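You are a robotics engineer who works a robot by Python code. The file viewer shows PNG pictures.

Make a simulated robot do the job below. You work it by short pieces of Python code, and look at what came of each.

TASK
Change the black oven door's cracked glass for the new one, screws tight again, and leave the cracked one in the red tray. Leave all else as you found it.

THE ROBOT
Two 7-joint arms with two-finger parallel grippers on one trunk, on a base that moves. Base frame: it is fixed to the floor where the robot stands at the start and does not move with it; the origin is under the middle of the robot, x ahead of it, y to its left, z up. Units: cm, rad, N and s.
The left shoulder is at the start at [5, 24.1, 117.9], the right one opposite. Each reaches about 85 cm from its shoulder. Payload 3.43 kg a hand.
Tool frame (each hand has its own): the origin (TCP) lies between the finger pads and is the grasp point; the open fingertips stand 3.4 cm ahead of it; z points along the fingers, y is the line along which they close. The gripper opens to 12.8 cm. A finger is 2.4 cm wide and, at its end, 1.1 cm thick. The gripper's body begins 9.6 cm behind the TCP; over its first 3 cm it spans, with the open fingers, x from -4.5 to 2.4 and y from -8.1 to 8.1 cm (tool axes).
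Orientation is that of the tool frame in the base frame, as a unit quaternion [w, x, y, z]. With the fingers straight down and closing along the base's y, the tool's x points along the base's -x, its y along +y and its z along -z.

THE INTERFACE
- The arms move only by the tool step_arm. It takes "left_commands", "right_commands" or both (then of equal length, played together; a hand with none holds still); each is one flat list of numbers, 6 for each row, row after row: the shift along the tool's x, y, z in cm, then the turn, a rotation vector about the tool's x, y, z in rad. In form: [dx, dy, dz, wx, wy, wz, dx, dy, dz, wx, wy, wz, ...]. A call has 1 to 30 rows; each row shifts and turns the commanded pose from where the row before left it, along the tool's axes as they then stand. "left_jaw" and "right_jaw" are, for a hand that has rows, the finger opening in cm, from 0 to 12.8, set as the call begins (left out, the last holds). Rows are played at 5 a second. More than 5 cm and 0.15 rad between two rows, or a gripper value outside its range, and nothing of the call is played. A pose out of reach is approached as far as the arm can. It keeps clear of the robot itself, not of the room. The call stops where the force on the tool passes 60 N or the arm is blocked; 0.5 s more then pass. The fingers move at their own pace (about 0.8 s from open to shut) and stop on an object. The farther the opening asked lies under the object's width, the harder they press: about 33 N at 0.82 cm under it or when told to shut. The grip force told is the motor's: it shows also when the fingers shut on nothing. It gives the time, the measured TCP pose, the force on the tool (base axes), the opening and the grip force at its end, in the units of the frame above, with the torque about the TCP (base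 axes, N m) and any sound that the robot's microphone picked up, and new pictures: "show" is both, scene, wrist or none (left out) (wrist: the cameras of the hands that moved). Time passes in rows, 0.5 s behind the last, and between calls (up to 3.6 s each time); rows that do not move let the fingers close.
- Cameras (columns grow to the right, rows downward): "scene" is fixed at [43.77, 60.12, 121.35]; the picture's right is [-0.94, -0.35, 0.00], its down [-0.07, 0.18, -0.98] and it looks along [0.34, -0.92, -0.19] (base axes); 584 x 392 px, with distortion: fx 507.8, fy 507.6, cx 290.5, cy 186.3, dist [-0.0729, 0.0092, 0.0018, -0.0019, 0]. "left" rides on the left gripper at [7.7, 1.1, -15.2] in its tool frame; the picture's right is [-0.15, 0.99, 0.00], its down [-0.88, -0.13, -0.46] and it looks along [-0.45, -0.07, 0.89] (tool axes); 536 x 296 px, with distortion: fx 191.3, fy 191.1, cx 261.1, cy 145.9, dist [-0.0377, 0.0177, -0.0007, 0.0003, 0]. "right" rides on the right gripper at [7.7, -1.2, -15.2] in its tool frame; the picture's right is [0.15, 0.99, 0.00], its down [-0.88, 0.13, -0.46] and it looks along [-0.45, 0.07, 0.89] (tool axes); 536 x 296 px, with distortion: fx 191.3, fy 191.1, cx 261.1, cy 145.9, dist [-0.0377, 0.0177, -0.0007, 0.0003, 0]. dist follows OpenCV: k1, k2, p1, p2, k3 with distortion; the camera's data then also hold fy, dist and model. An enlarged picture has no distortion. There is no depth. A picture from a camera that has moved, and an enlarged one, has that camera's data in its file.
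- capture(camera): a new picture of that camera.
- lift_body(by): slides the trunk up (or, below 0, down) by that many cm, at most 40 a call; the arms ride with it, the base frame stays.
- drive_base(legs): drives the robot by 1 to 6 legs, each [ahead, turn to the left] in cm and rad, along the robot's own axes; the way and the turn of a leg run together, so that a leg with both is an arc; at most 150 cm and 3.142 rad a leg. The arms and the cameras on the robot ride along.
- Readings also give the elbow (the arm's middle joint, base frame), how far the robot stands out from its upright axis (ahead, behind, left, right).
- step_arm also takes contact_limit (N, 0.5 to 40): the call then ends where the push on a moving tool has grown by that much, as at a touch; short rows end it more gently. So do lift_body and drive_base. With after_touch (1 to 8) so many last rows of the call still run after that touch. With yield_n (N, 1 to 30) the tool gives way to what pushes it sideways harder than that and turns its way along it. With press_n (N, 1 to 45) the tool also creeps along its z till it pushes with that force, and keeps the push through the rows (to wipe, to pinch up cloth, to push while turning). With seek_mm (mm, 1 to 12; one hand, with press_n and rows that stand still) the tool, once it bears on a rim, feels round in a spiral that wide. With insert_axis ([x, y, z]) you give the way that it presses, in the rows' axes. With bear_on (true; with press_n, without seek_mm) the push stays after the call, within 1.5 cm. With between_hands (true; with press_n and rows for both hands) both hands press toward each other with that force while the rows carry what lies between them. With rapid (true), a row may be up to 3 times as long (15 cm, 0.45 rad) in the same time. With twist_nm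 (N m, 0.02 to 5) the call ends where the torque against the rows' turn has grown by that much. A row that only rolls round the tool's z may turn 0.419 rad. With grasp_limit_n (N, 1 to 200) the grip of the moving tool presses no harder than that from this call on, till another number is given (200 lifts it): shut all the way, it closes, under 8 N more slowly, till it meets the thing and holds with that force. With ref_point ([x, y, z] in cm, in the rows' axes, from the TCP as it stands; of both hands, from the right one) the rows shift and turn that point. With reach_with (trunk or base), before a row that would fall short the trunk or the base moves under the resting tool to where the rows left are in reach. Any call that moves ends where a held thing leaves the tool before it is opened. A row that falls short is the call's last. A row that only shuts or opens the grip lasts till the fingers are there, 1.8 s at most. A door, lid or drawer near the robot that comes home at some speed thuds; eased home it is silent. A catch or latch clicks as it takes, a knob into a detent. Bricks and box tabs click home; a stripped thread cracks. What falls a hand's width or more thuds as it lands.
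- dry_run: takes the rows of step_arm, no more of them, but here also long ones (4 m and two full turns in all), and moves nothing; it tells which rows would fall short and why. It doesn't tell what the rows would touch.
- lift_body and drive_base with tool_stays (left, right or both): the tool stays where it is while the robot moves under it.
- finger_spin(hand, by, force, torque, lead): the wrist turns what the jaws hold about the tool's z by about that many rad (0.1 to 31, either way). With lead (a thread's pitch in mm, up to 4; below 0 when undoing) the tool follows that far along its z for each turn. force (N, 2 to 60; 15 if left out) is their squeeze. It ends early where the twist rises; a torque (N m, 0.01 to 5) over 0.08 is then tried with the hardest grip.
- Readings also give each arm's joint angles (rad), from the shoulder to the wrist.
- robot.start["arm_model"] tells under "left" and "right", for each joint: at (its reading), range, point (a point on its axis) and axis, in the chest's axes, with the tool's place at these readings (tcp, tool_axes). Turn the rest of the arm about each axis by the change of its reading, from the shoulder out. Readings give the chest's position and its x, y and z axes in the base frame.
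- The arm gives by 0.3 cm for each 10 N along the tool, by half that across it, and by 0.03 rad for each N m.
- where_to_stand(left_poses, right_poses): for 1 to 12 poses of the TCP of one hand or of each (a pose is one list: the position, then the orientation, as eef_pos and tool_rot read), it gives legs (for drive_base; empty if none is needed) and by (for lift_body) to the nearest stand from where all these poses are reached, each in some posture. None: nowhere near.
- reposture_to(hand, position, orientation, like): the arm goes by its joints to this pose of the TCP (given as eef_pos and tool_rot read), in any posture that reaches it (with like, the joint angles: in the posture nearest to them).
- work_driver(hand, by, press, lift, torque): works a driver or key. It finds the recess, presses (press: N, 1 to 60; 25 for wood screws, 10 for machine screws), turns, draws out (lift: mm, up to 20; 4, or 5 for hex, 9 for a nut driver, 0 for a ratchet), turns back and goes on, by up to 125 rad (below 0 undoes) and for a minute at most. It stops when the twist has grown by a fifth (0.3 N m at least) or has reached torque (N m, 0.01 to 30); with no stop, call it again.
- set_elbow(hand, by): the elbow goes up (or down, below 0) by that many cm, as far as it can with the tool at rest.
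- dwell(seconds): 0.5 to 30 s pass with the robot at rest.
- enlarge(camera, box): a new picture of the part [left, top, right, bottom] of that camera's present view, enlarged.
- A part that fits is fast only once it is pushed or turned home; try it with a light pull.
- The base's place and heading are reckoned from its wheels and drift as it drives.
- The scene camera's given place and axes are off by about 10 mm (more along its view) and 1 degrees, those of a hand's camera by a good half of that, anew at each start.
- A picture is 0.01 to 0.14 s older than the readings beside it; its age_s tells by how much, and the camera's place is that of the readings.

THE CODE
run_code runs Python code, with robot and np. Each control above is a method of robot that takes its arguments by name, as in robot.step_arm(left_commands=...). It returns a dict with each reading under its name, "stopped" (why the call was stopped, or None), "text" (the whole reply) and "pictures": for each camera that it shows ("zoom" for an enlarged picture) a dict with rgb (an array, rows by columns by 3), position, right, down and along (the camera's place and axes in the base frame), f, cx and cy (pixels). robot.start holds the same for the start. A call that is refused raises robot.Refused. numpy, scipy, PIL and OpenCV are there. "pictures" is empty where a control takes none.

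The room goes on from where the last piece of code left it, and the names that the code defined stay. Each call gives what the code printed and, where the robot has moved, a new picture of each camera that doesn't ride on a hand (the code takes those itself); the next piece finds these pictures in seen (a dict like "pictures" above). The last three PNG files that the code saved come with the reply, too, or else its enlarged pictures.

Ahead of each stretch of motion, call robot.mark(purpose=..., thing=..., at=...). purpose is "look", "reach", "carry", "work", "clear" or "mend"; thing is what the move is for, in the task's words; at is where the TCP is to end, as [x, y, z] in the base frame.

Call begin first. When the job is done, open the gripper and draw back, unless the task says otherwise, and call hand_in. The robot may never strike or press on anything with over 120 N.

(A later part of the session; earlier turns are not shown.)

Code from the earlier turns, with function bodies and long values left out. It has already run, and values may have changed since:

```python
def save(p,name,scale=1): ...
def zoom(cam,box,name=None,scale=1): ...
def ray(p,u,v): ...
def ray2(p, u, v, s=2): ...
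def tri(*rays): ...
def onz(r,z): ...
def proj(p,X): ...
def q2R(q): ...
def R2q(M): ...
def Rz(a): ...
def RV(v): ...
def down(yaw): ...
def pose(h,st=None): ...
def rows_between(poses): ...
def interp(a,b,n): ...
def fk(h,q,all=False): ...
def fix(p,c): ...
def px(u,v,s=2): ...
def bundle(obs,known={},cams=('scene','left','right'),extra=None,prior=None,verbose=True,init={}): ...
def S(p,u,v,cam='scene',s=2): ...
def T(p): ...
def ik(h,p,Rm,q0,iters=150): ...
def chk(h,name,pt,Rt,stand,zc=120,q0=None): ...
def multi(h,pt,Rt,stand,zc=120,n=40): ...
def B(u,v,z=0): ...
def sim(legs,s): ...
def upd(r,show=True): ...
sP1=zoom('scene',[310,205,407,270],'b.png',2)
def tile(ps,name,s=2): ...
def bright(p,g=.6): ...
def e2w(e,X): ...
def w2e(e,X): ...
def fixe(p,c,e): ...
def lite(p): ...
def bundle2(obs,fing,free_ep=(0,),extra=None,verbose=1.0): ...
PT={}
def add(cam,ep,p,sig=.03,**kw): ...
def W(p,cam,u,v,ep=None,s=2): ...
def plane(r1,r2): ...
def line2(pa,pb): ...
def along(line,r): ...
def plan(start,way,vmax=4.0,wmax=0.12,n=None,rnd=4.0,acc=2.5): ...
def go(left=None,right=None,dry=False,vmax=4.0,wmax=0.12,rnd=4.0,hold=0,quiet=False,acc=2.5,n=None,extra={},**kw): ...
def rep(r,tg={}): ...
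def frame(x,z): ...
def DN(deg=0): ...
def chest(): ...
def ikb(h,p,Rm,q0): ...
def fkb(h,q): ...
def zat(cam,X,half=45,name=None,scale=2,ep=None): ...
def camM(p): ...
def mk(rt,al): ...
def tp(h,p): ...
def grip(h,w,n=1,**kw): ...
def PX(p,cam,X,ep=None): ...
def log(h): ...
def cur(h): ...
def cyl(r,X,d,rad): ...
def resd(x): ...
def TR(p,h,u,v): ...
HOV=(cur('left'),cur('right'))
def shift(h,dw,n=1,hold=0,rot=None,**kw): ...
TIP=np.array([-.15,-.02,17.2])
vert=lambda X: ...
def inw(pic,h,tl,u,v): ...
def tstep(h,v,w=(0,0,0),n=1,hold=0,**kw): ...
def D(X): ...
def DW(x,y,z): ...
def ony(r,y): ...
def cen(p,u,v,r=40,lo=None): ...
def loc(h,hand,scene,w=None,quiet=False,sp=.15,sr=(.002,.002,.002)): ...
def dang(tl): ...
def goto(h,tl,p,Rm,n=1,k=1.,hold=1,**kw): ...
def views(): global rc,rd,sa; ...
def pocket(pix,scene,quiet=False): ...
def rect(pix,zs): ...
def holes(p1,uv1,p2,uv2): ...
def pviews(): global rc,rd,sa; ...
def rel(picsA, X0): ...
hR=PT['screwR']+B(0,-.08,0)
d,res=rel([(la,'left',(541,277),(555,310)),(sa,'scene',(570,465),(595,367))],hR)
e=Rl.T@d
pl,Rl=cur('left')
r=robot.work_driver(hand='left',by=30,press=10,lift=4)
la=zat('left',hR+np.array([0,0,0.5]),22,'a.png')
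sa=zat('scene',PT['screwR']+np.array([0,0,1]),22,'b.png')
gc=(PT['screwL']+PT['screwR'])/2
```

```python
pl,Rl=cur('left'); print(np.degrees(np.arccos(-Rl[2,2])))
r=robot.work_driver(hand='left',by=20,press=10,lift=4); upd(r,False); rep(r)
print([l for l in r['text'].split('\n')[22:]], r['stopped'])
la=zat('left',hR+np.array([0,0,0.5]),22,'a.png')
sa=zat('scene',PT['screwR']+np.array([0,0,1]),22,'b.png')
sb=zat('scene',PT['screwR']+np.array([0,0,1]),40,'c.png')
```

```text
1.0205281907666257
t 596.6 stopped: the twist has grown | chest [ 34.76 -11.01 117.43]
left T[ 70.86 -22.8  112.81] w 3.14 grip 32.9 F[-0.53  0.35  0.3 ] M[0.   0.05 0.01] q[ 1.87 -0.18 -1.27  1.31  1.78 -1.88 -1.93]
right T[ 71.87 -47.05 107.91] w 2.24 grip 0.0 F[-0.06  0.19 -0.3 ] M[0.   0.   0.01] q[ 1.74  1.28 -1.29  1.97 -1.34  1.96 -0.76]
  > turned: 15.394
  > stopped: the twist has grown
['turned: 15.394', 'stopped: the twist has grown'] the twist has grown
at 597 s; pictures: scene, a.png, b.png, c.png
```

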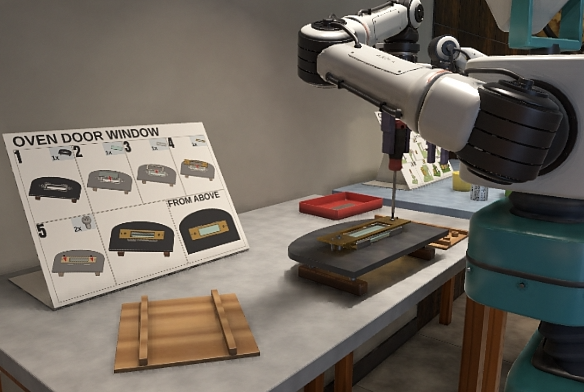

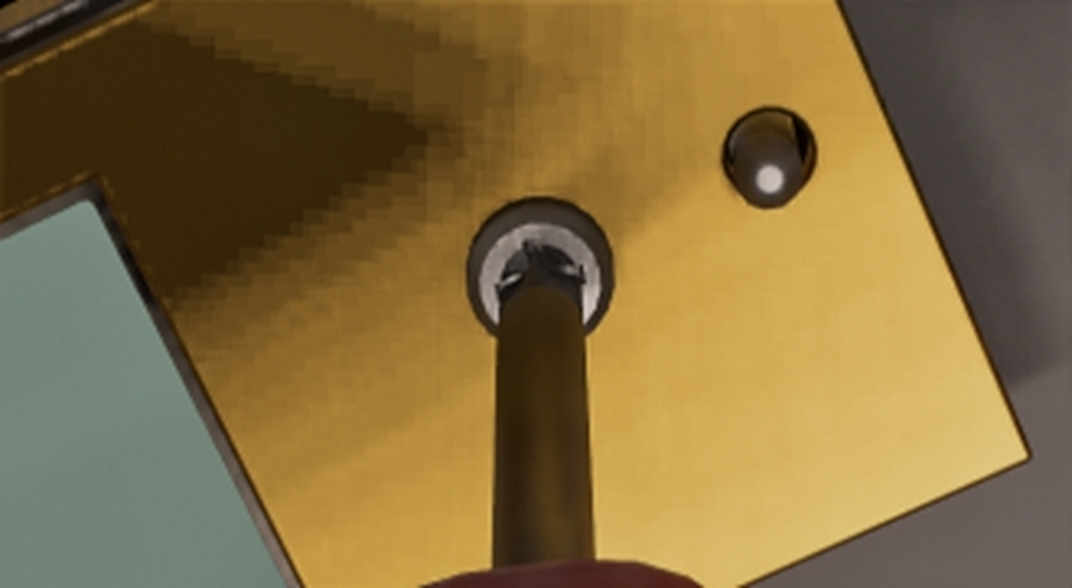

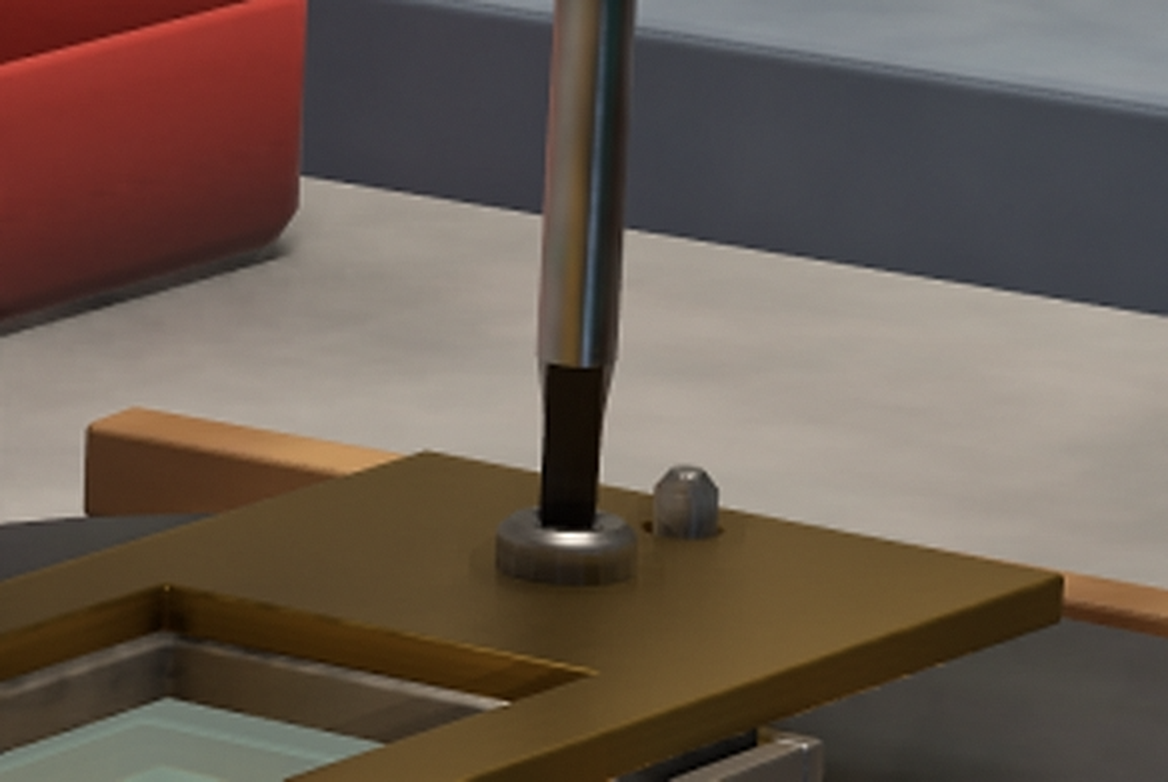

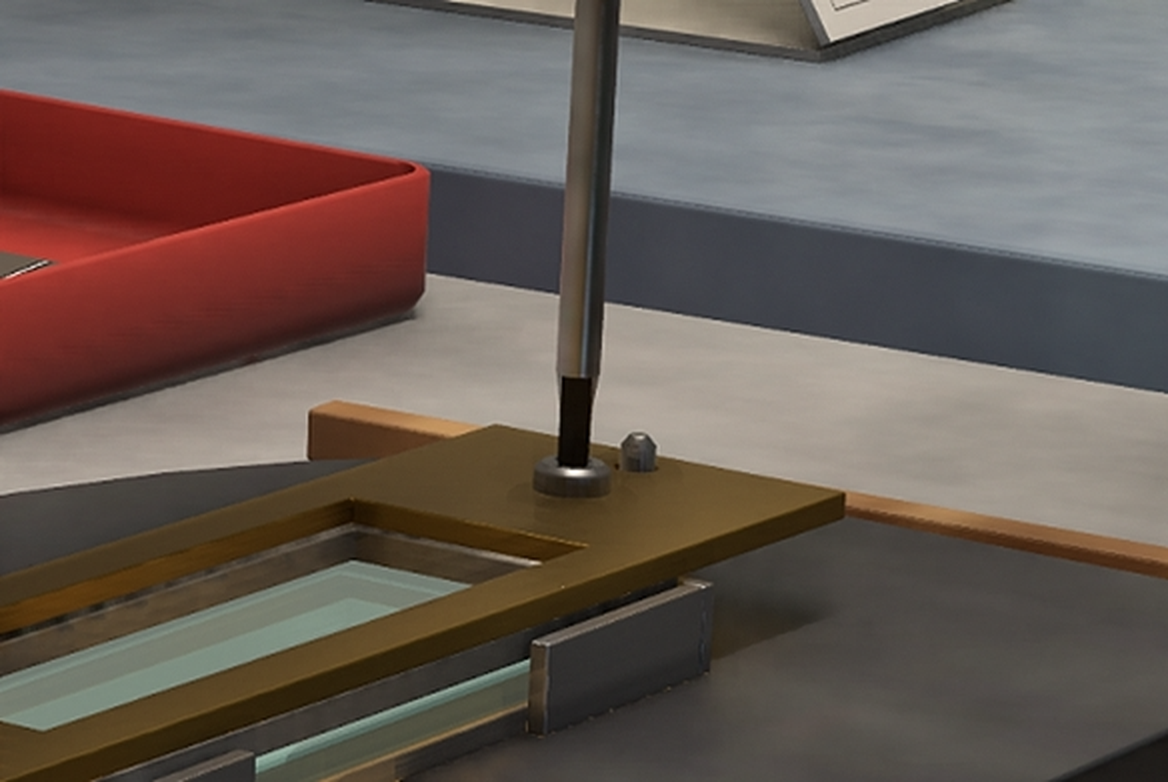

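```python
pl,Rl=cur('left')
RL3=frame(Rl[:,0]*np.array([1,1,0]),np.array([0,0,-1.]))
hL2=PT['screwL']+B(0,-.08,0); hL2[2]=96.2
tgt=hL2+np.array([0,0,0.7])-RL3@np.array(TIP)
robot.mark(purpose="reach",thing="left screw, with the screwdriver",at=[float(x) for x in tgt])
r=tstep('left',(0,0,-1.0),n=2)
pl,Rl=cur('left')
path=[(pl+np.array([0,0,1.5]),RL3),(tgt+np.array([0,0,1.4]),RL3),(tgt,RL3)]
r=go(left=path,rnd=1.2,hold=1)
la=zat('left',hL2+np.array([0,0,0.5]),22,'a.png')
sa=zat('scene',PT['screwL']+np.array([0,0,1]),25,'b.png')
sb=zat('scene',gc,45,'c.png')
pl,Rl=cur('left')
print('tip px by TIP',PX(la,'left',pl+Rl@np.array([-.15,-.06,17.2])))
```

```text
t 597.3 stopped: None | chest [ 34.79 -11.02 117.43]
left T[ 70.8  -22.64 113.6 ] w 3.14 grip 32.7 F[ 0.32  0.31 -0.2 ] M[ 0.03 -0.04  0.  ] q[ 1.93 -0.17 -1.31  1.29  1.85 -1.85 -1.95]
right T[ 71.89 -47.06 107.9 ] w 2.24 grip 0.0 F[ 0.76 -0.39  0.2 ] M[-0.02  0.    0.04] q[ 1.74  1.28 -1.29  1.97 -1.34  1.96 -0.76]
  > left joints allow a turn about the tool's z of: [1.047, -5.411]
t 599.3 stopped: None | chest [ 34.77 -11.   117.44]
left T[ 72.33  -4.47 114.24] w 3.14 grip 32.3 F[ 0.32  0.31 -0.5 ] M[ 0.01  0.01 -0.01] q[ 2.02  0.42 -1.44  1.75  2.04 -1.79 -2.08] err [ 0.12 -0.07  0.14] [-0.11  0.   -0.06] deg
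right T[ 71.89 -47.05 107.9 ] w 2.24 grip 0.1 F[ 0.06 -0.19  0.3 ] M[ 0.01  0.03 -0.01] q[ 1.74  1.28 -1.29  1.97 -1.34  1.96 -0.76]
  > left joints allow a turn about the tool's z of: [0.873, -5.76]
tip px by TIP [519.5  296.67]
at 599 s; pictures: scene, a.png, b.png, c.png
```

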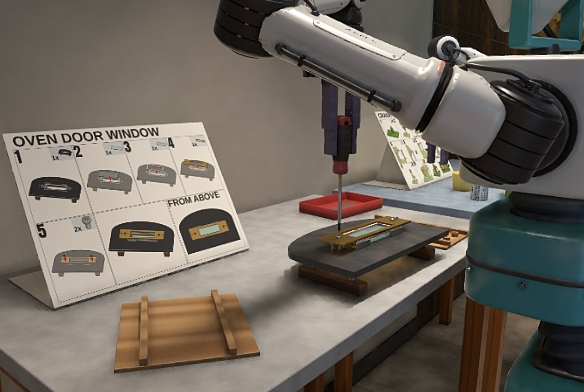

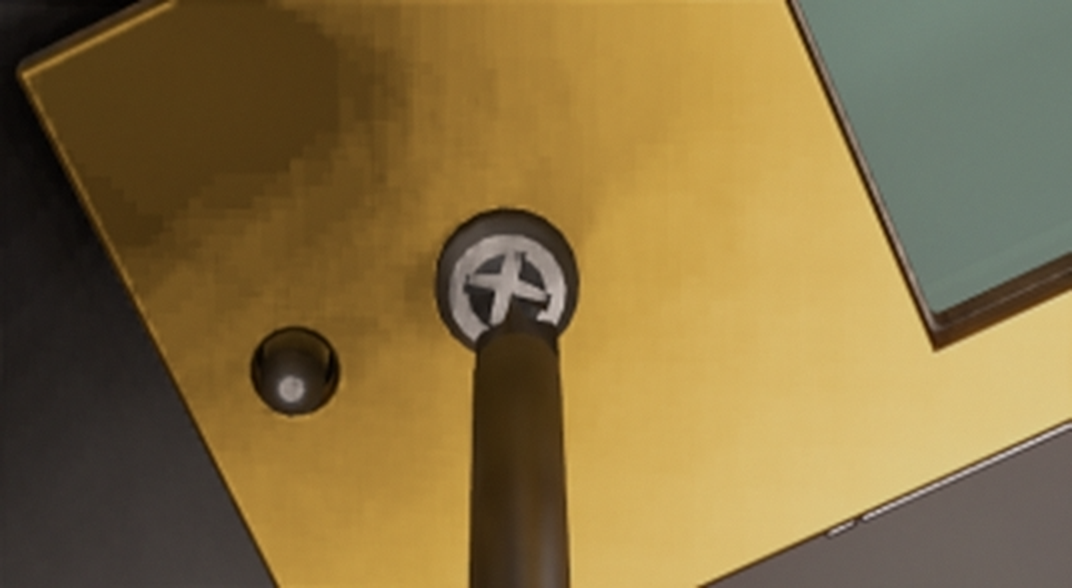

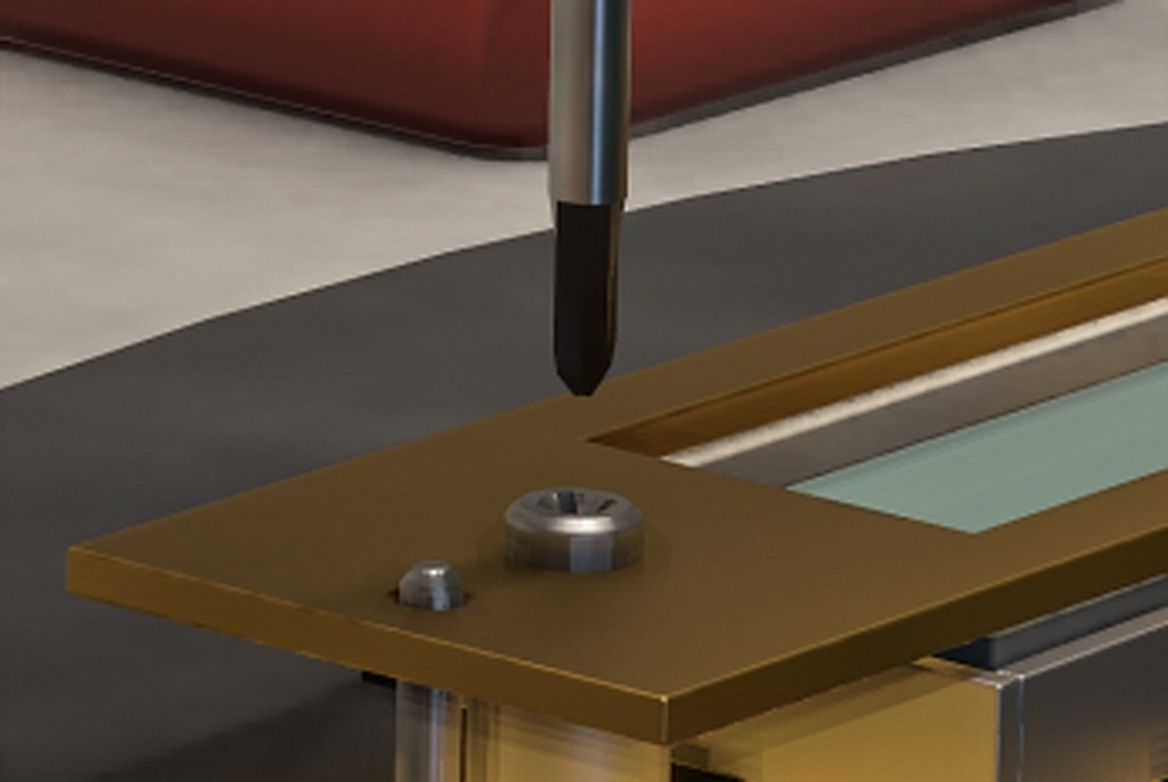

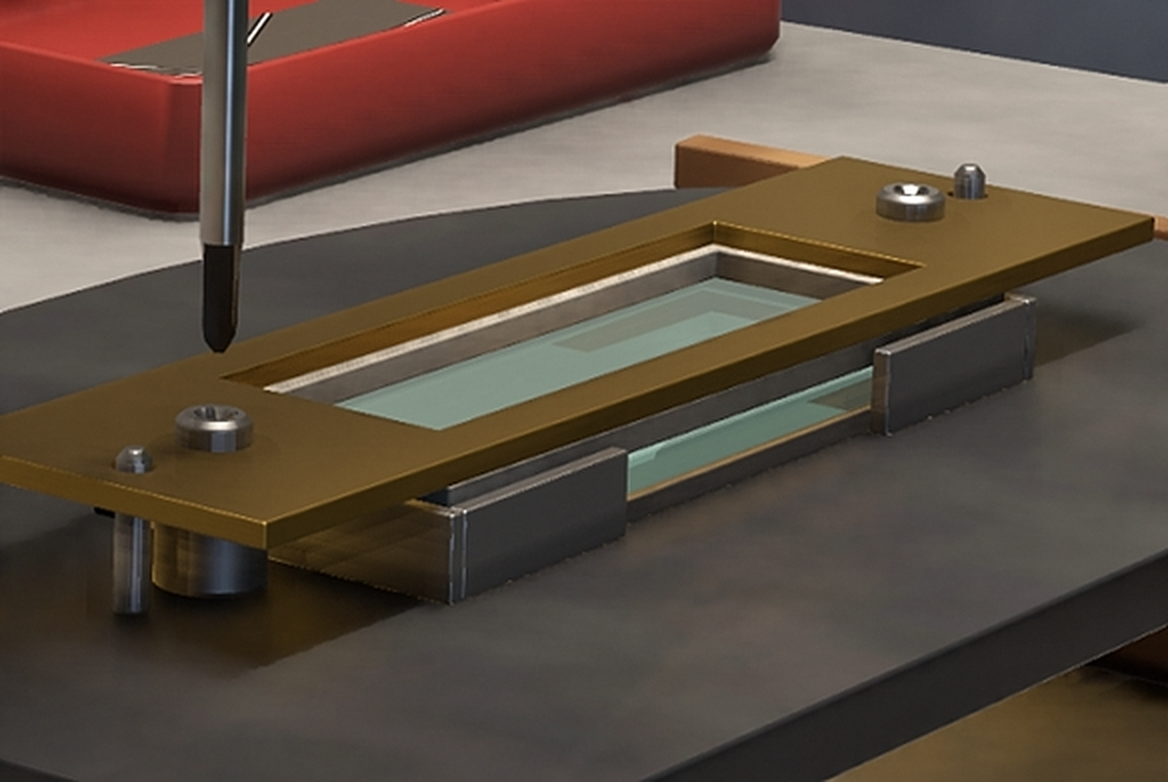

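```python
d,res=rel([(la,'left',(507,290),(517,318)),(sa,'scene',(574,502),(582,395))],hL2)
e=Rl.T@d; print(d,res,e)
o,dd=TR(la,'left',517,318); print(o+dd*(17.2-o[2])/dd[2])
```

```text
[-0.04 -0.05  0.85] 0.009005005182004311 [ 0.01  0.07 -0.85]
[-0.25 -0.02 17.2 ]
at 599 s; pictures: none, as the robot has not moved
```

```python
pl,Rl=cur('left')
robot.mark(purpose="work",thing="left screw",at=[float(x) for x in pl+np.array([0,0,-1.3])])
r=robot.work_driver(hand='left',by=18,press=10,lift=4); upd(r,False); rep(r)
print([l for l in r['text'].split('\n')[22:]], r['stopped'])
la=zat('left',hL2+np.array([0,0,0.5]),22,'a.png')
sa=zat('scene',PT['screwL']+np.array([0,0,1]),40,'b.png')
sb=zat('scene',gc,45,'c.png')
```

```text
t 652.4 stopped: the twist has grown | chest [ 34.79 -10.99 117.57]
left T[ 71.93  -4.54 112.94] w 3.17 grip 33.0 F[-0.76 -0.25 -0.1 ] M[-0.03  0.04  0.01] q[ 2.34  0.4  -1.86  1.78  2.27 -1.5   1.4 ]
right T[ 71.87 -47.06 107.91] w 2.24 grip 0.0 F[ 0.23  0.6  -0.7 ] M[-0.   -0.02 -0.03] q[ 1.74  1.28 -1.29  1.97 -1.34  1.96 -0.76]
  > turned: 9.844
  > stopped: the twist has grown
['turned: 9.844', 'stopped: the twist has grown'] the twist has grown
at 652 s; pictures: scene, a.png, b.png, c.png
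```

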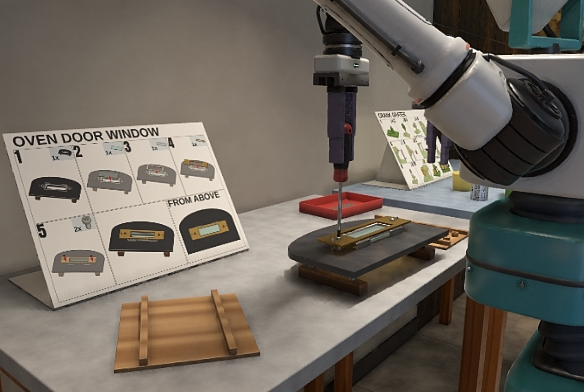

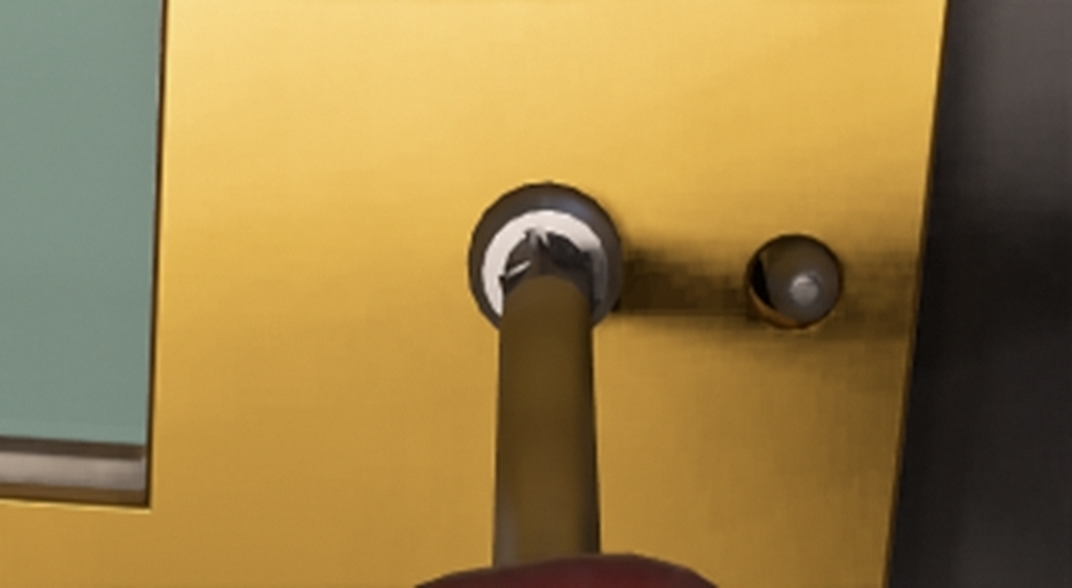

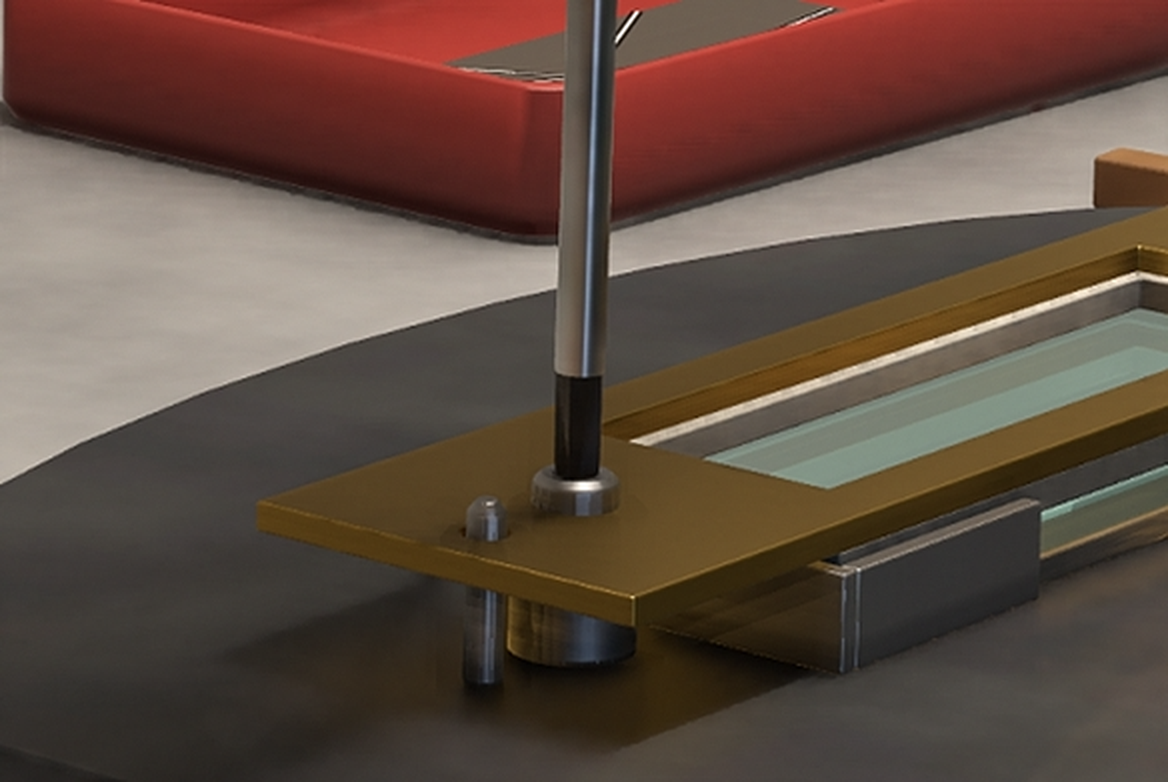

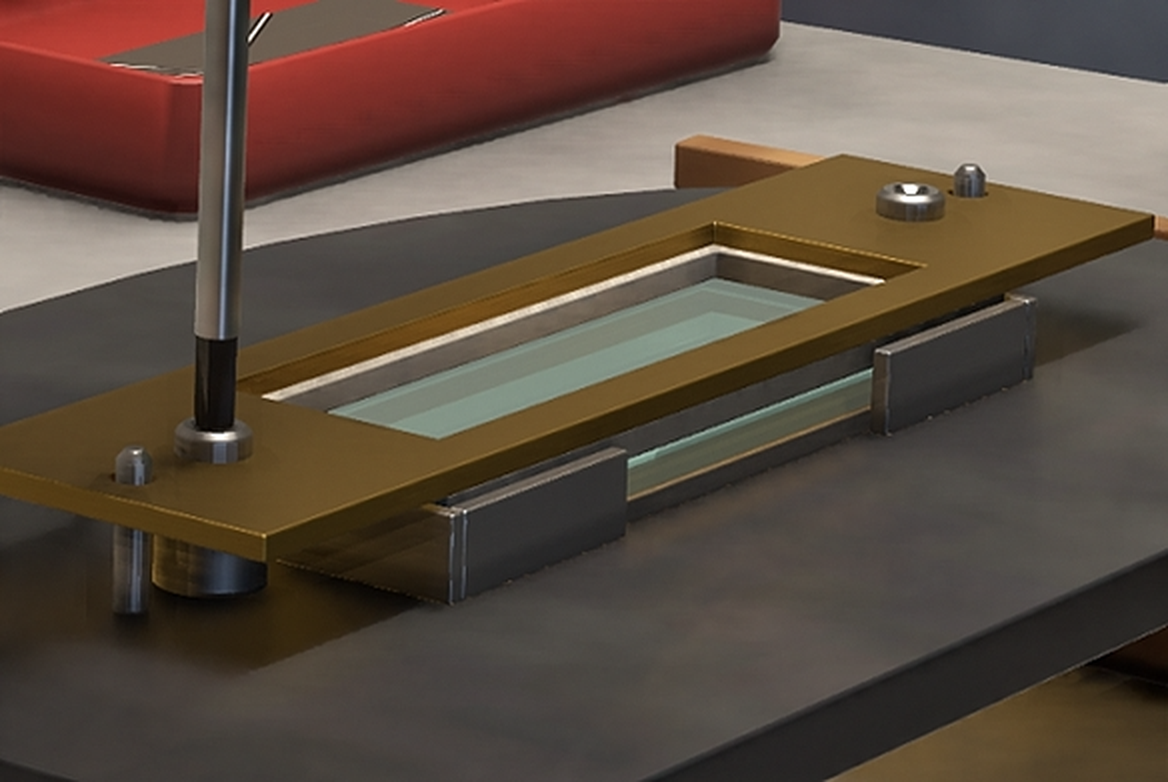

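```python
from PIL import Image
sN=zoom('scene',[310,205,407,270],'a.png',2)
def crop(p,X,hw=45,sc=6):
    u,v=PX(p,'scene',X)/2
    u=int(round(u));v=int(round(v))
    im=Image.fromarray(np.asarray(p['rgb']).astype(np.uint8)).crop((u-hw,v-30,u+hw,v+30)).resize((2*hw*sc,60*sc),Image.BICUBIC)
    return im
out=Image.new('RGB',(1080,720))
for i,X in enumerate((PT['screwL'],PT['screwR'])):
    for j,pp in enumerate((sP1,sN)):
        out.paste(crop(pp,X),(540*j,360*i))
out.save('b.png')
print(np.asarray(sP1['rgb']).shape,np.asarray(sN['rgb']).shape,sP1['f'],sN['f'],sP1['cx'],sN['cx'])
```

```text
(391, 584, 3) (391, 584, 3) 3032.4 3032.4 -116.6 -116.6
at 652 s; pictures: a.png, b.png
```

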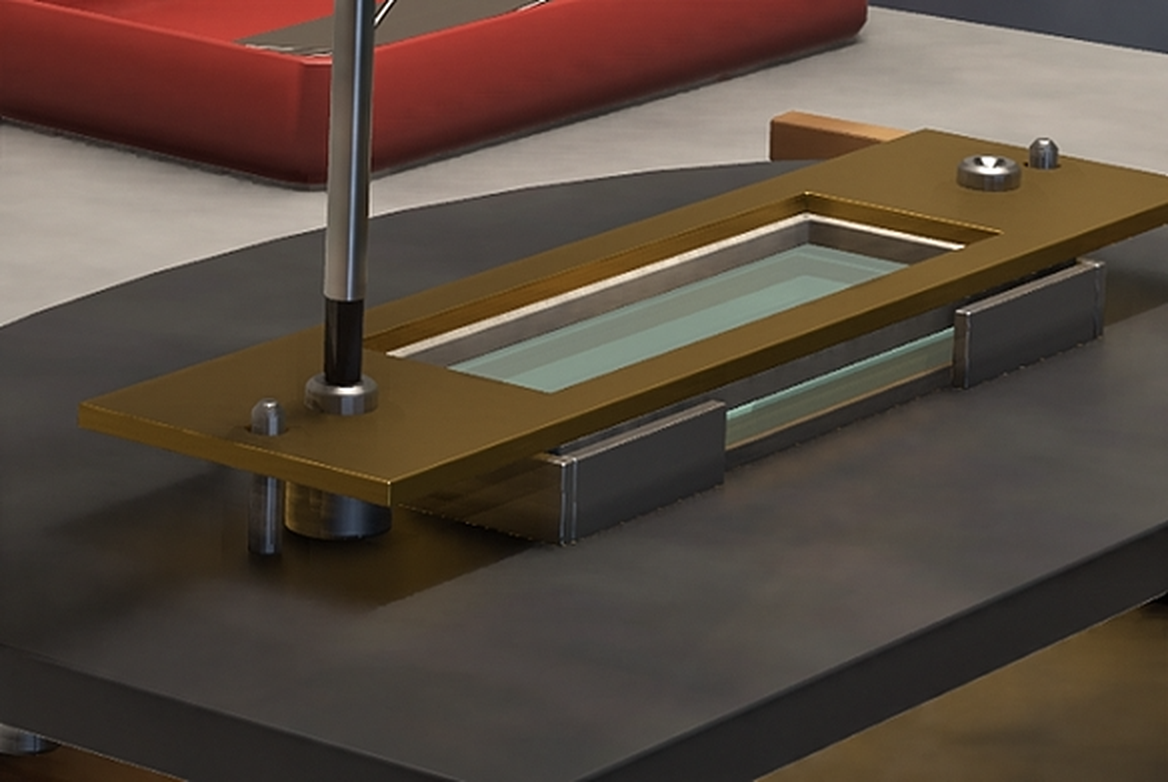

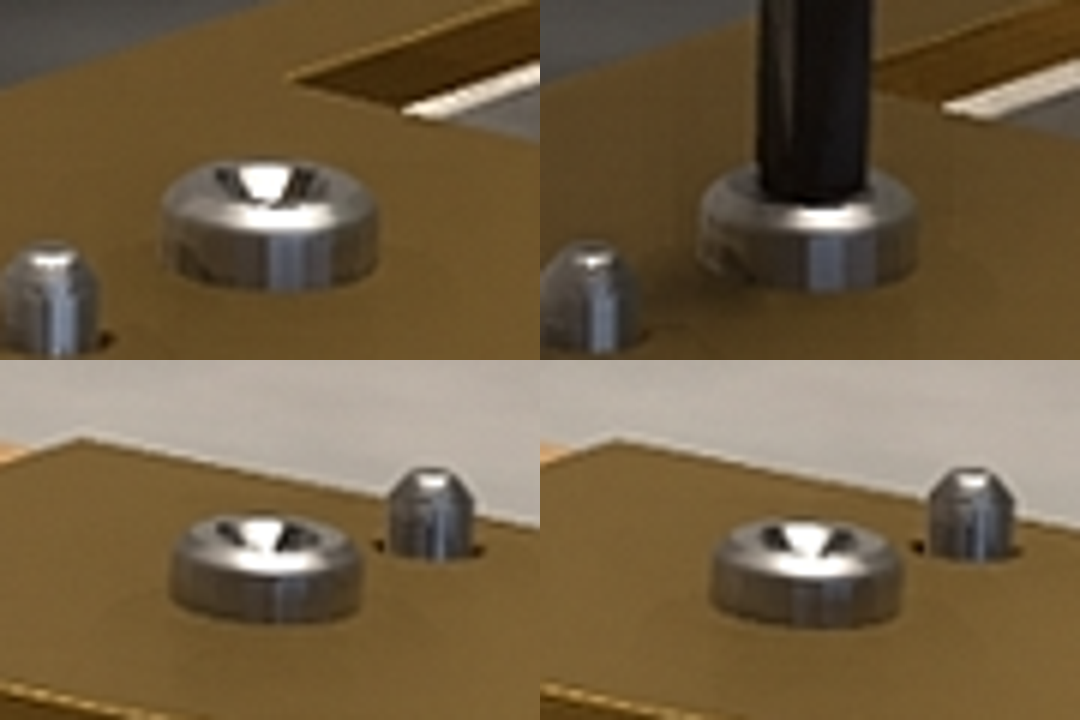

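```python
np.set_printoptions(precision=3,suppress=True)
def TRm(R): return np.array([T(R[:,i]) for i in range(3)])
for nm in ('HOV','RHR','RHL','HR','HL','dh','Rg','pg','PG','DRV0','RWAIT','LPARK'):
    print(nm,globals()[nm])
print('left HOV',T(HOV[0][0]),TRm(HOV[0][1]))
print('right HOV',T(HOV[1][0]),TRm(HOV[1][1]))
pl,Rl=cur('left'); print('left now',T(pl),TRm(Rl))
pr,Rr=cur('right'); print('right now',T(pr),TRm(Rr))
```

```text
HOV ((array([ 69.117, -30.538, 115.   ]), array([[-0.159,  0.96 , -0.231],
       [ 0.738, -0.04 , -0.674],
       [-0.656, -0.278, -0.702]])), (array([ 67.337, -35.935, 113.426]), array([[ 0.227,  0.949,  0.22 ],
       [ 0.675, -0.316,  0.667],
       [ 0.702, -0.003, -0.712]])))
RHR [[ 0.219  0.951  0.219]
 [ 0.672 -0.309  0.672]
 [ 0.707  0.    -0.707]]
RHL [[ 0.219  0.951 -0.219]
 [ 0.672 -0.309 -0.672]
 [-0.707  0.    -0.707]]
HR [ 67.098 -36.198 113.48 ]
HL [ 68.857 -30.785 115.   ]
dh [-0.219 -0.672 -0.707]
Rg [[ 0.343  0.921  0.184]
 [ 0.937 -0.348 -0.004]
 [ 0.061  0.173 -0.983]]
pg [ 89.71  -54.055  92.262]
PG (array([ 89.882, -54.107,  92.066]), array([[ 0.335,  0.923,  0.19 ],
       [ 0.94 , -0.341, -0.001],
       [ 0.064,  0.179, -0.982]]))
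DRV0 (array([ 93.135, -46.193,  89.97 ]), array([-0.343, -0.937, -0.061]))
RWAIT (array([ 53.952, -66.949, 108.   ]), array([[ 0.375,  0.927,  0.   ],
       [ 0.927, -0.375,  0.   ],
       [ 0.   ,  0.   , -1.   ]]))
LPARK (array([ 80.315,   1.242, 118.   ]), array([[ 0.309,  0.951,  0.   ],
       [ 0.951, -0.309,  0.   ],
       [ 0.   ,  0.   , -1.   ]]))
left HOV [ 75.171  -7.685 115.   ] [[-0.38   0.652 -0.656]
 [ 0.925  0.259 -0.278]
 [-0.011 -0.712 -0.702]]
right HOV [ 75.146 -13.368 113.426] [[ 0.007  0.712  0.702]
 [ 1.    -0.007 -0.003]
 [ 0.003  0.702 -0.712]]
left now [ 71.938  -4.423 112.958] [[-0.989 -0.149  0.012]
 [-0.149  0.989  0.002]
 [-0.012  0.001 -1.   ]]
right now [ 71.872 -47.031 107.973] [[ 0.071  0.998 -0.002]
 [ 0.998 -0.071  0.003]
 [ 0.003 -0.002 -1.   ]]
at 652 s; pictures: none, as the robot has not moved
```

```python
pl,Rl=cur('left'); pr,Rr=cur('right')
pre=HOV[1][0]-5.5*HOV[1][1][:,2]
lpath=[(pl+np.array([0,0,2.5]),Rl),HOV[0]]
rpath=[(pr+B(1,8,7),Rr),(pre,HOV[1][1])]
go(left=lpath,right=rpath,dry=True,rnd=1.5)
```

```text
15 rows: every row is in reach
at 652 s; pictures: scene
```

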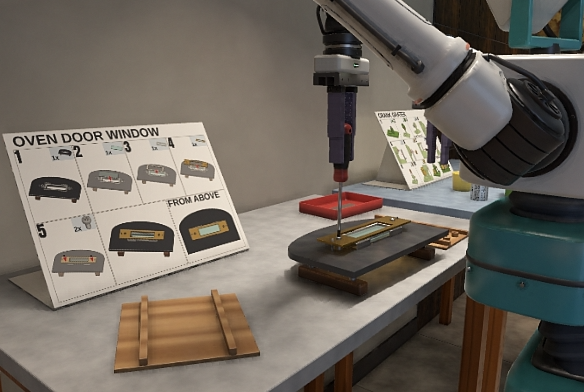

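```python
robot.mark(purpose="carry",thing="screwdriver",at=[float(x) for x in HOV[0][0]])
r=tstep('left',(0,0,-1.2),n=2)
pl,Rl=cur('left')
lpath=[(pl+np.array([0,0,1.8]),Rl),HOV[0]]
r=go(left=lpath,right=rpath,rnd=1.5,hold=1,right_jaw=5.0)
pl,Rl=cur('left'); pr,Rr=cur('right')
neck=pl+Rl@np.array([-.07,-.02,5.25])
print('neck in right tool',Rr.T@(neck-pr))
ra=zat('right',neck,70,'a.png')
sa=zat('scene',neck,70,'b.png')
la=zat('left',neck,70,'c.png')
```

```text
t 653.2 stopped: None | chest [ 34.798 -10.985 117.58 ]
left T[ 72.202  -4.362 113.91 ] w 3.17 grip 32.5 F[ 0.385  0.756 -0.9  ] M[ 0.038 -0.019  0.02 ] q[ 2.347  0.401 -1.845  1.756  2.286 -1.527  1.389]
right T[ 71.887 -47.048 107.91 ] w 2.24 grip 0.0 F[0.095 0.031 0.   ] M[ 0.022 -0.003 -0.01 ] q[ 1.738  1.281 -1.286  1.972 -1.346  1.955 -0.761]
  > left joints allow a turn about the tool's z of: [4.538, -2.094]
t 656.6 stopped: None | chest [ 34.804 -10.972 117.59 ]
left T[ 75.13   -7.711 115.02 ] w 3.17 grip 33.0 F[-0.668 -0.533 -0.8  ] M[0.029 0.009 0.01 ] q[ 1.871  0.834 -1.48   1.918  2.238 -1.079 -0.11 ] err [-0.041 -0.026  0.02 ] [-0.234 -0.055  0.115] deg
right T[ 75.215 -17.294 117.45 ] w 5.02 grip 0.1 F[-0.411 -0.029  0.2  ] M[0.038 0.012 0.01 ] q[ 1.883  0.88  -1.405  1.883 -0.878  1.196 -0.501] err [ 0.086 -0.062  0.109] [ 0.003 -0.071 -0.279] deg
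  > left joints allow a turn about the tool's z of: [3.142, -3.491]
  > right joints allow a turn about the tool's z of: [4.189, -2.618]
neck in right tool [-0.159 -0.276  8.501]
at 657 s; pictures: scene, a.png, b.png, c.png
```

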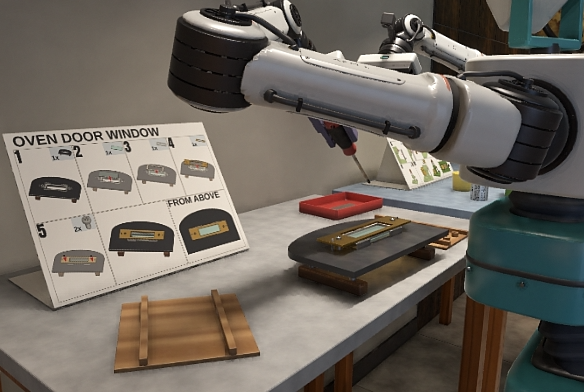

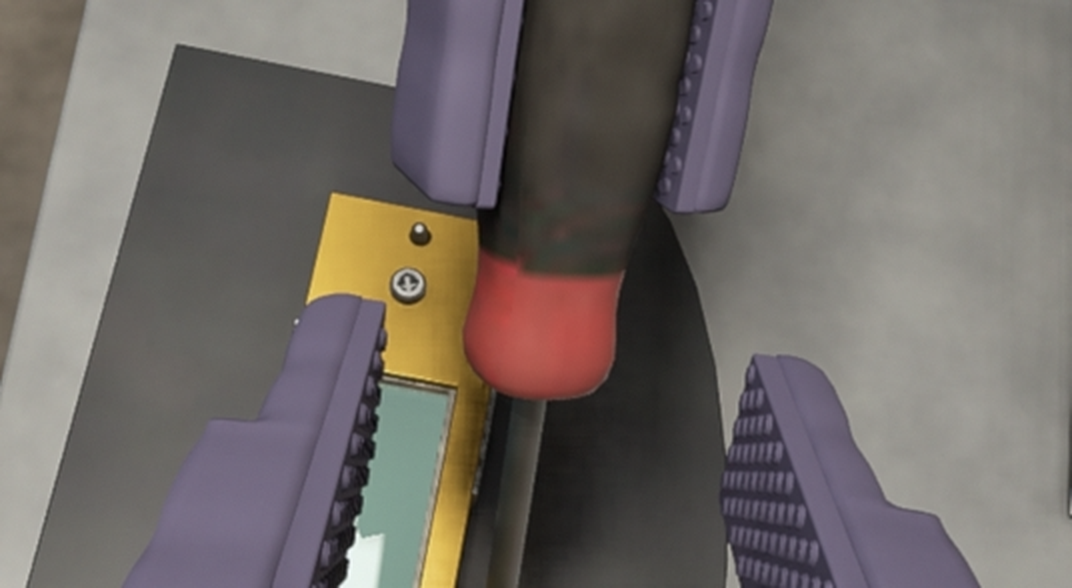

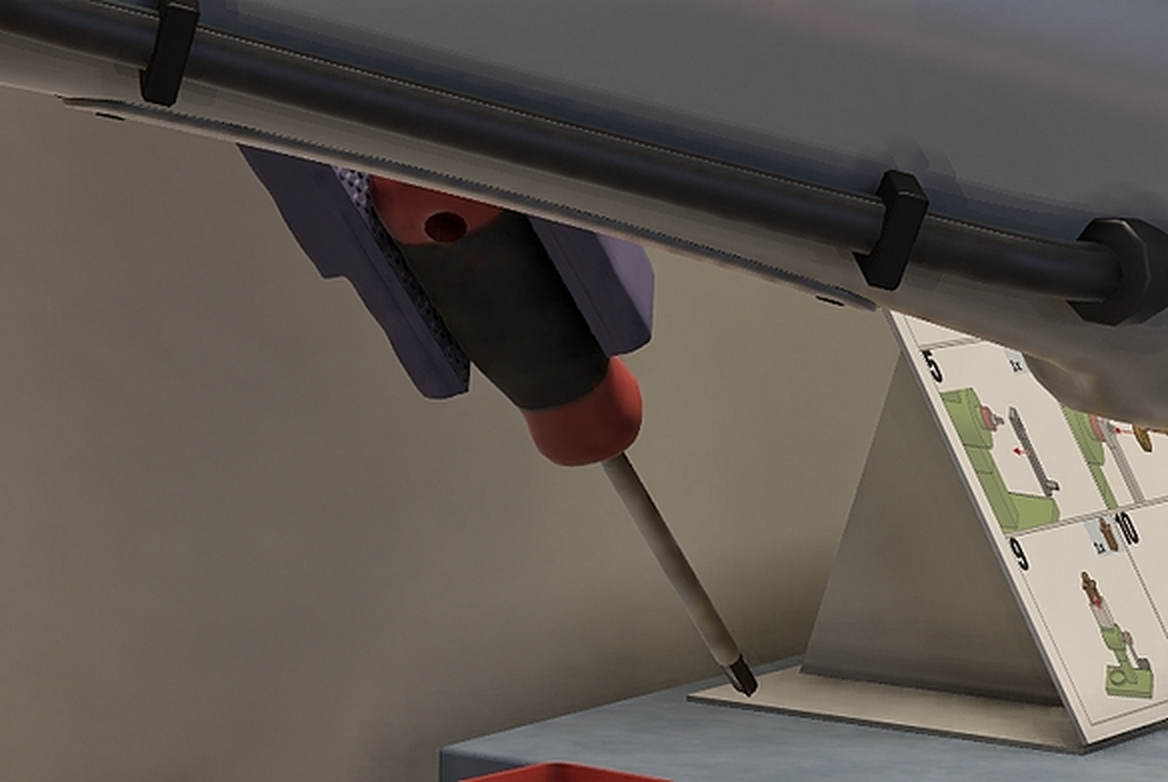

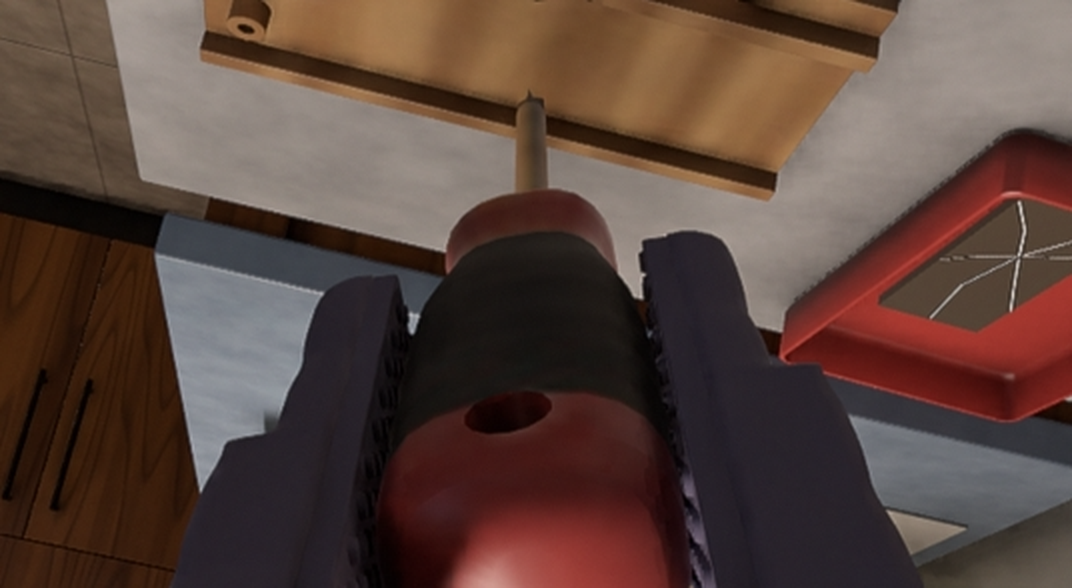

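```python
for uv in [(551,262),(540,345),(595,60)]:
    o,d=TR(ra,'right',*uv); print(uv,o+d*(8.5-o[2])/d[2])
print(PX(ra,'right',neck),PX(sa,'scene',neck),PX(sa,'scene',pl+Rl@np.array(TIP)))
for uv in [(487,207),(668,211)]:
    o,d=TR(ra,'right',*uv); print('left fingertip',uv,o+d*(7.3-o[2])/d[2])
```

```text
(551, 262) [ 0.396 -0.134  8.5  ]
(540, 345) [-1.153 -0.096  8.5  ]
(595, 60) [3.87  0.057 8.5  ]
[535.739 294.697] [577.565 390.341] [758.059 698.82 ]
left fingertip (487, 207) [ 1.545 -1.365  7.3  ]
left fingertip (668, 211) [1.912 1.543 7.3  ]
at 657 s; pictures: none, as the robot has not moved
```

```python
pr,Rr=cur('right')
robot.mark(purpose="reach",thing="screwdriver",at=[float(x) for x in pr+Rr@np.array([-.1,-.15,5.6])])
r=tstep('right',(-0.1,-0.15,5.65),n=4,hold=0)
pl,Rl=cur('left'); pr,Rr=cur('right')
neck=pl+Rl@np.array([-.07,-.02,5.25])
print('neck in right tool',Rr.T@(neck-pr))
ra=zat('right',neck,70,'a.png')
sa=zat('scene',neck,70,'b.png')
la=zat('left',neck,70,'c.png')
```

```text
t 657.8 stopped: None | chest [ 34.804 -10.972 117.59 ]
left T[ 75.13   -7.711 115.02 ] w 3.17 grip 32.9 F[-0.128 -0.252 -1.1  ] M[ 0.038  0.012 -0.01 ] q[ 1.873  0.834 -1.482  1.918  2.238 -1.079 -0.108]
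right T[ 75.024 -13.339 113.55 ] w 5.02 grip 0.0 F[ 0.944 -0.64   0.3  ] M[-0.003 -0.022  0.04 ] q[ 1.824  0.805 -1.456  1.943 -0.984  1.063 -0.436]
  > right joints allow a turn about the tool's z of: [4.363, -2.618]
neck in right tool [-0.17  -0.038  2.926]
at 658 s; pictures: scene, a.png, b.png, c.png
```

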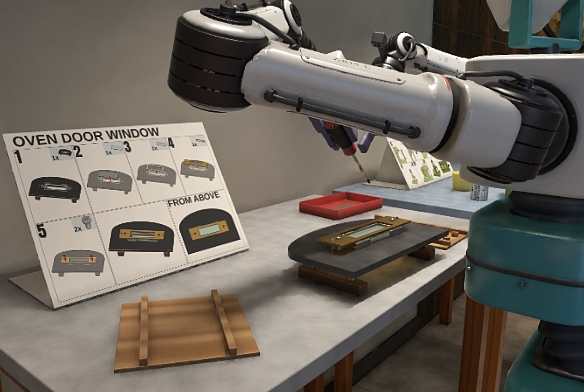

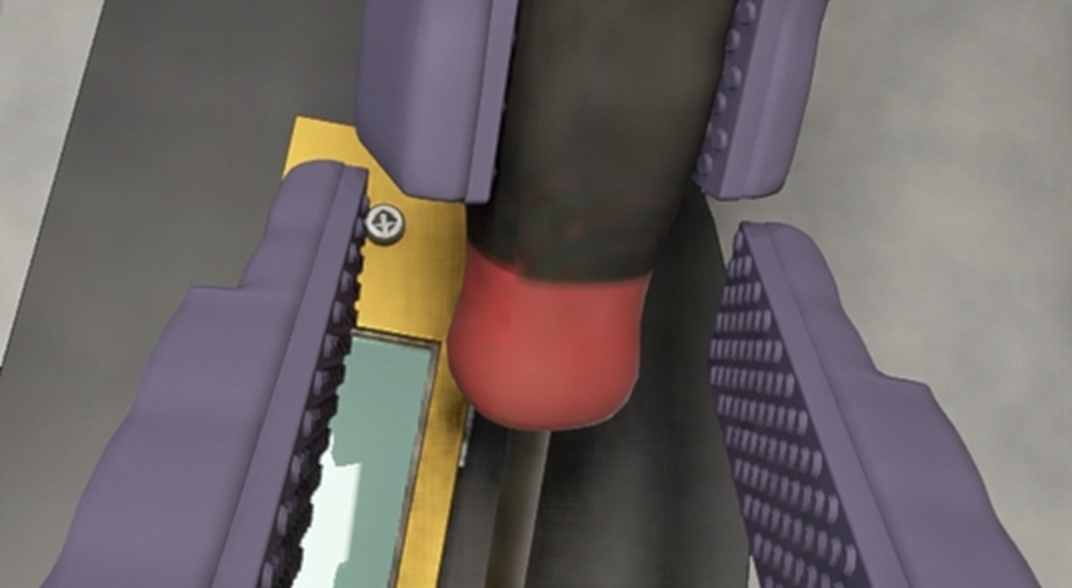

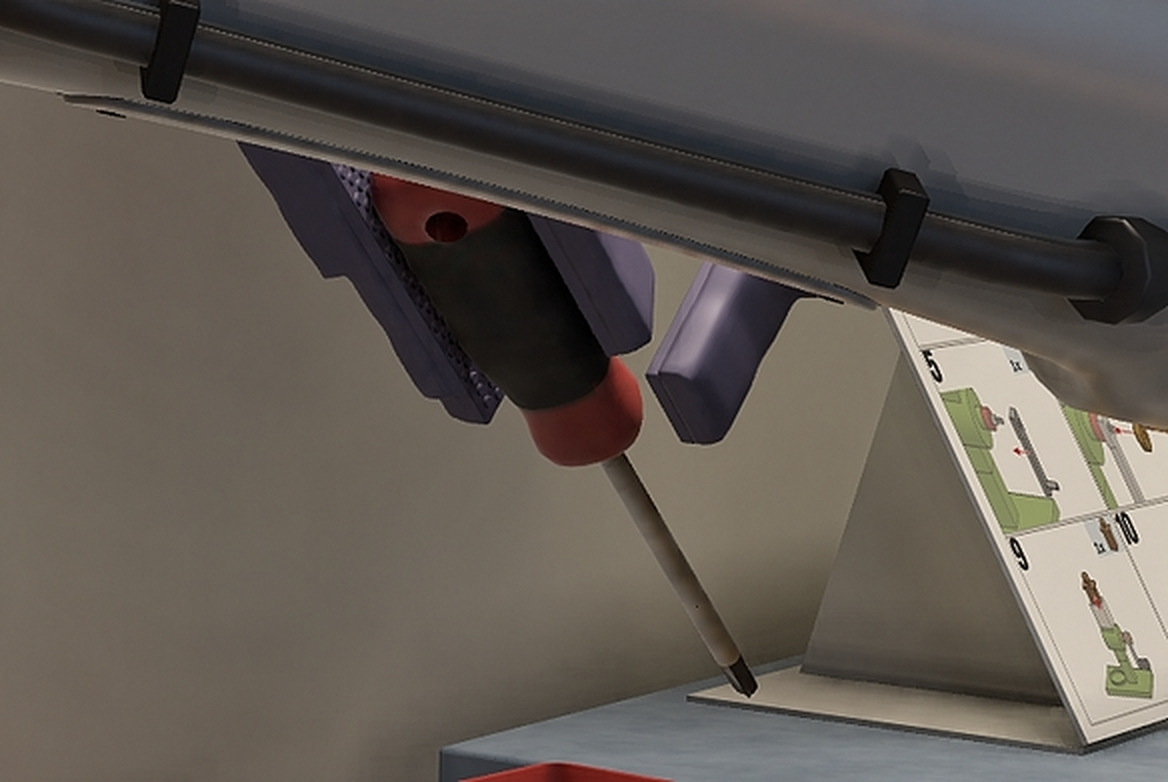

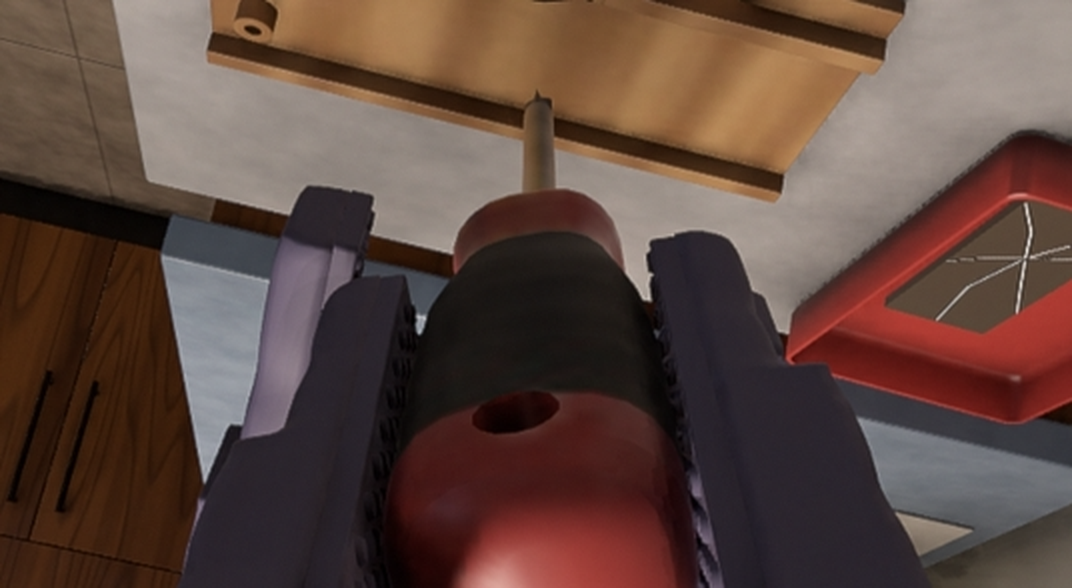

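```python
r=grip('right',0,n=2,grasp_limit_n=200)
ra=zat('right',neck,70,'a.png')
sa=zat('scene',neck,70,'b.png')
```

```text
t 658.8 stopped: None | chest [ 34.794 -10.975 117.59 ]
left T[ 75.095  -7.733 115.02 ] w 3.17 grip 33.0 F[-1.429 -0.78  -0.7  ] M[-0.003  0.041 -0.03 ] q[ 1.871  0.834 -1.482  1.916  2.239 -1.08  -0.108]
right T[ 75.06  -13.548 113.47 ] w 2.74 grip 33.1 F[0.571 0.185 0.   ] M[ 0.013 -0.006  0.01 ] q[ 1.817  0.81  -1.454  1.941 -0.979  1.059 -0.442]
  > right joints allow a turn about the tool's z of: [4.363, -2.618]
at 659 s; pictures: scene, a.png, b.png
```

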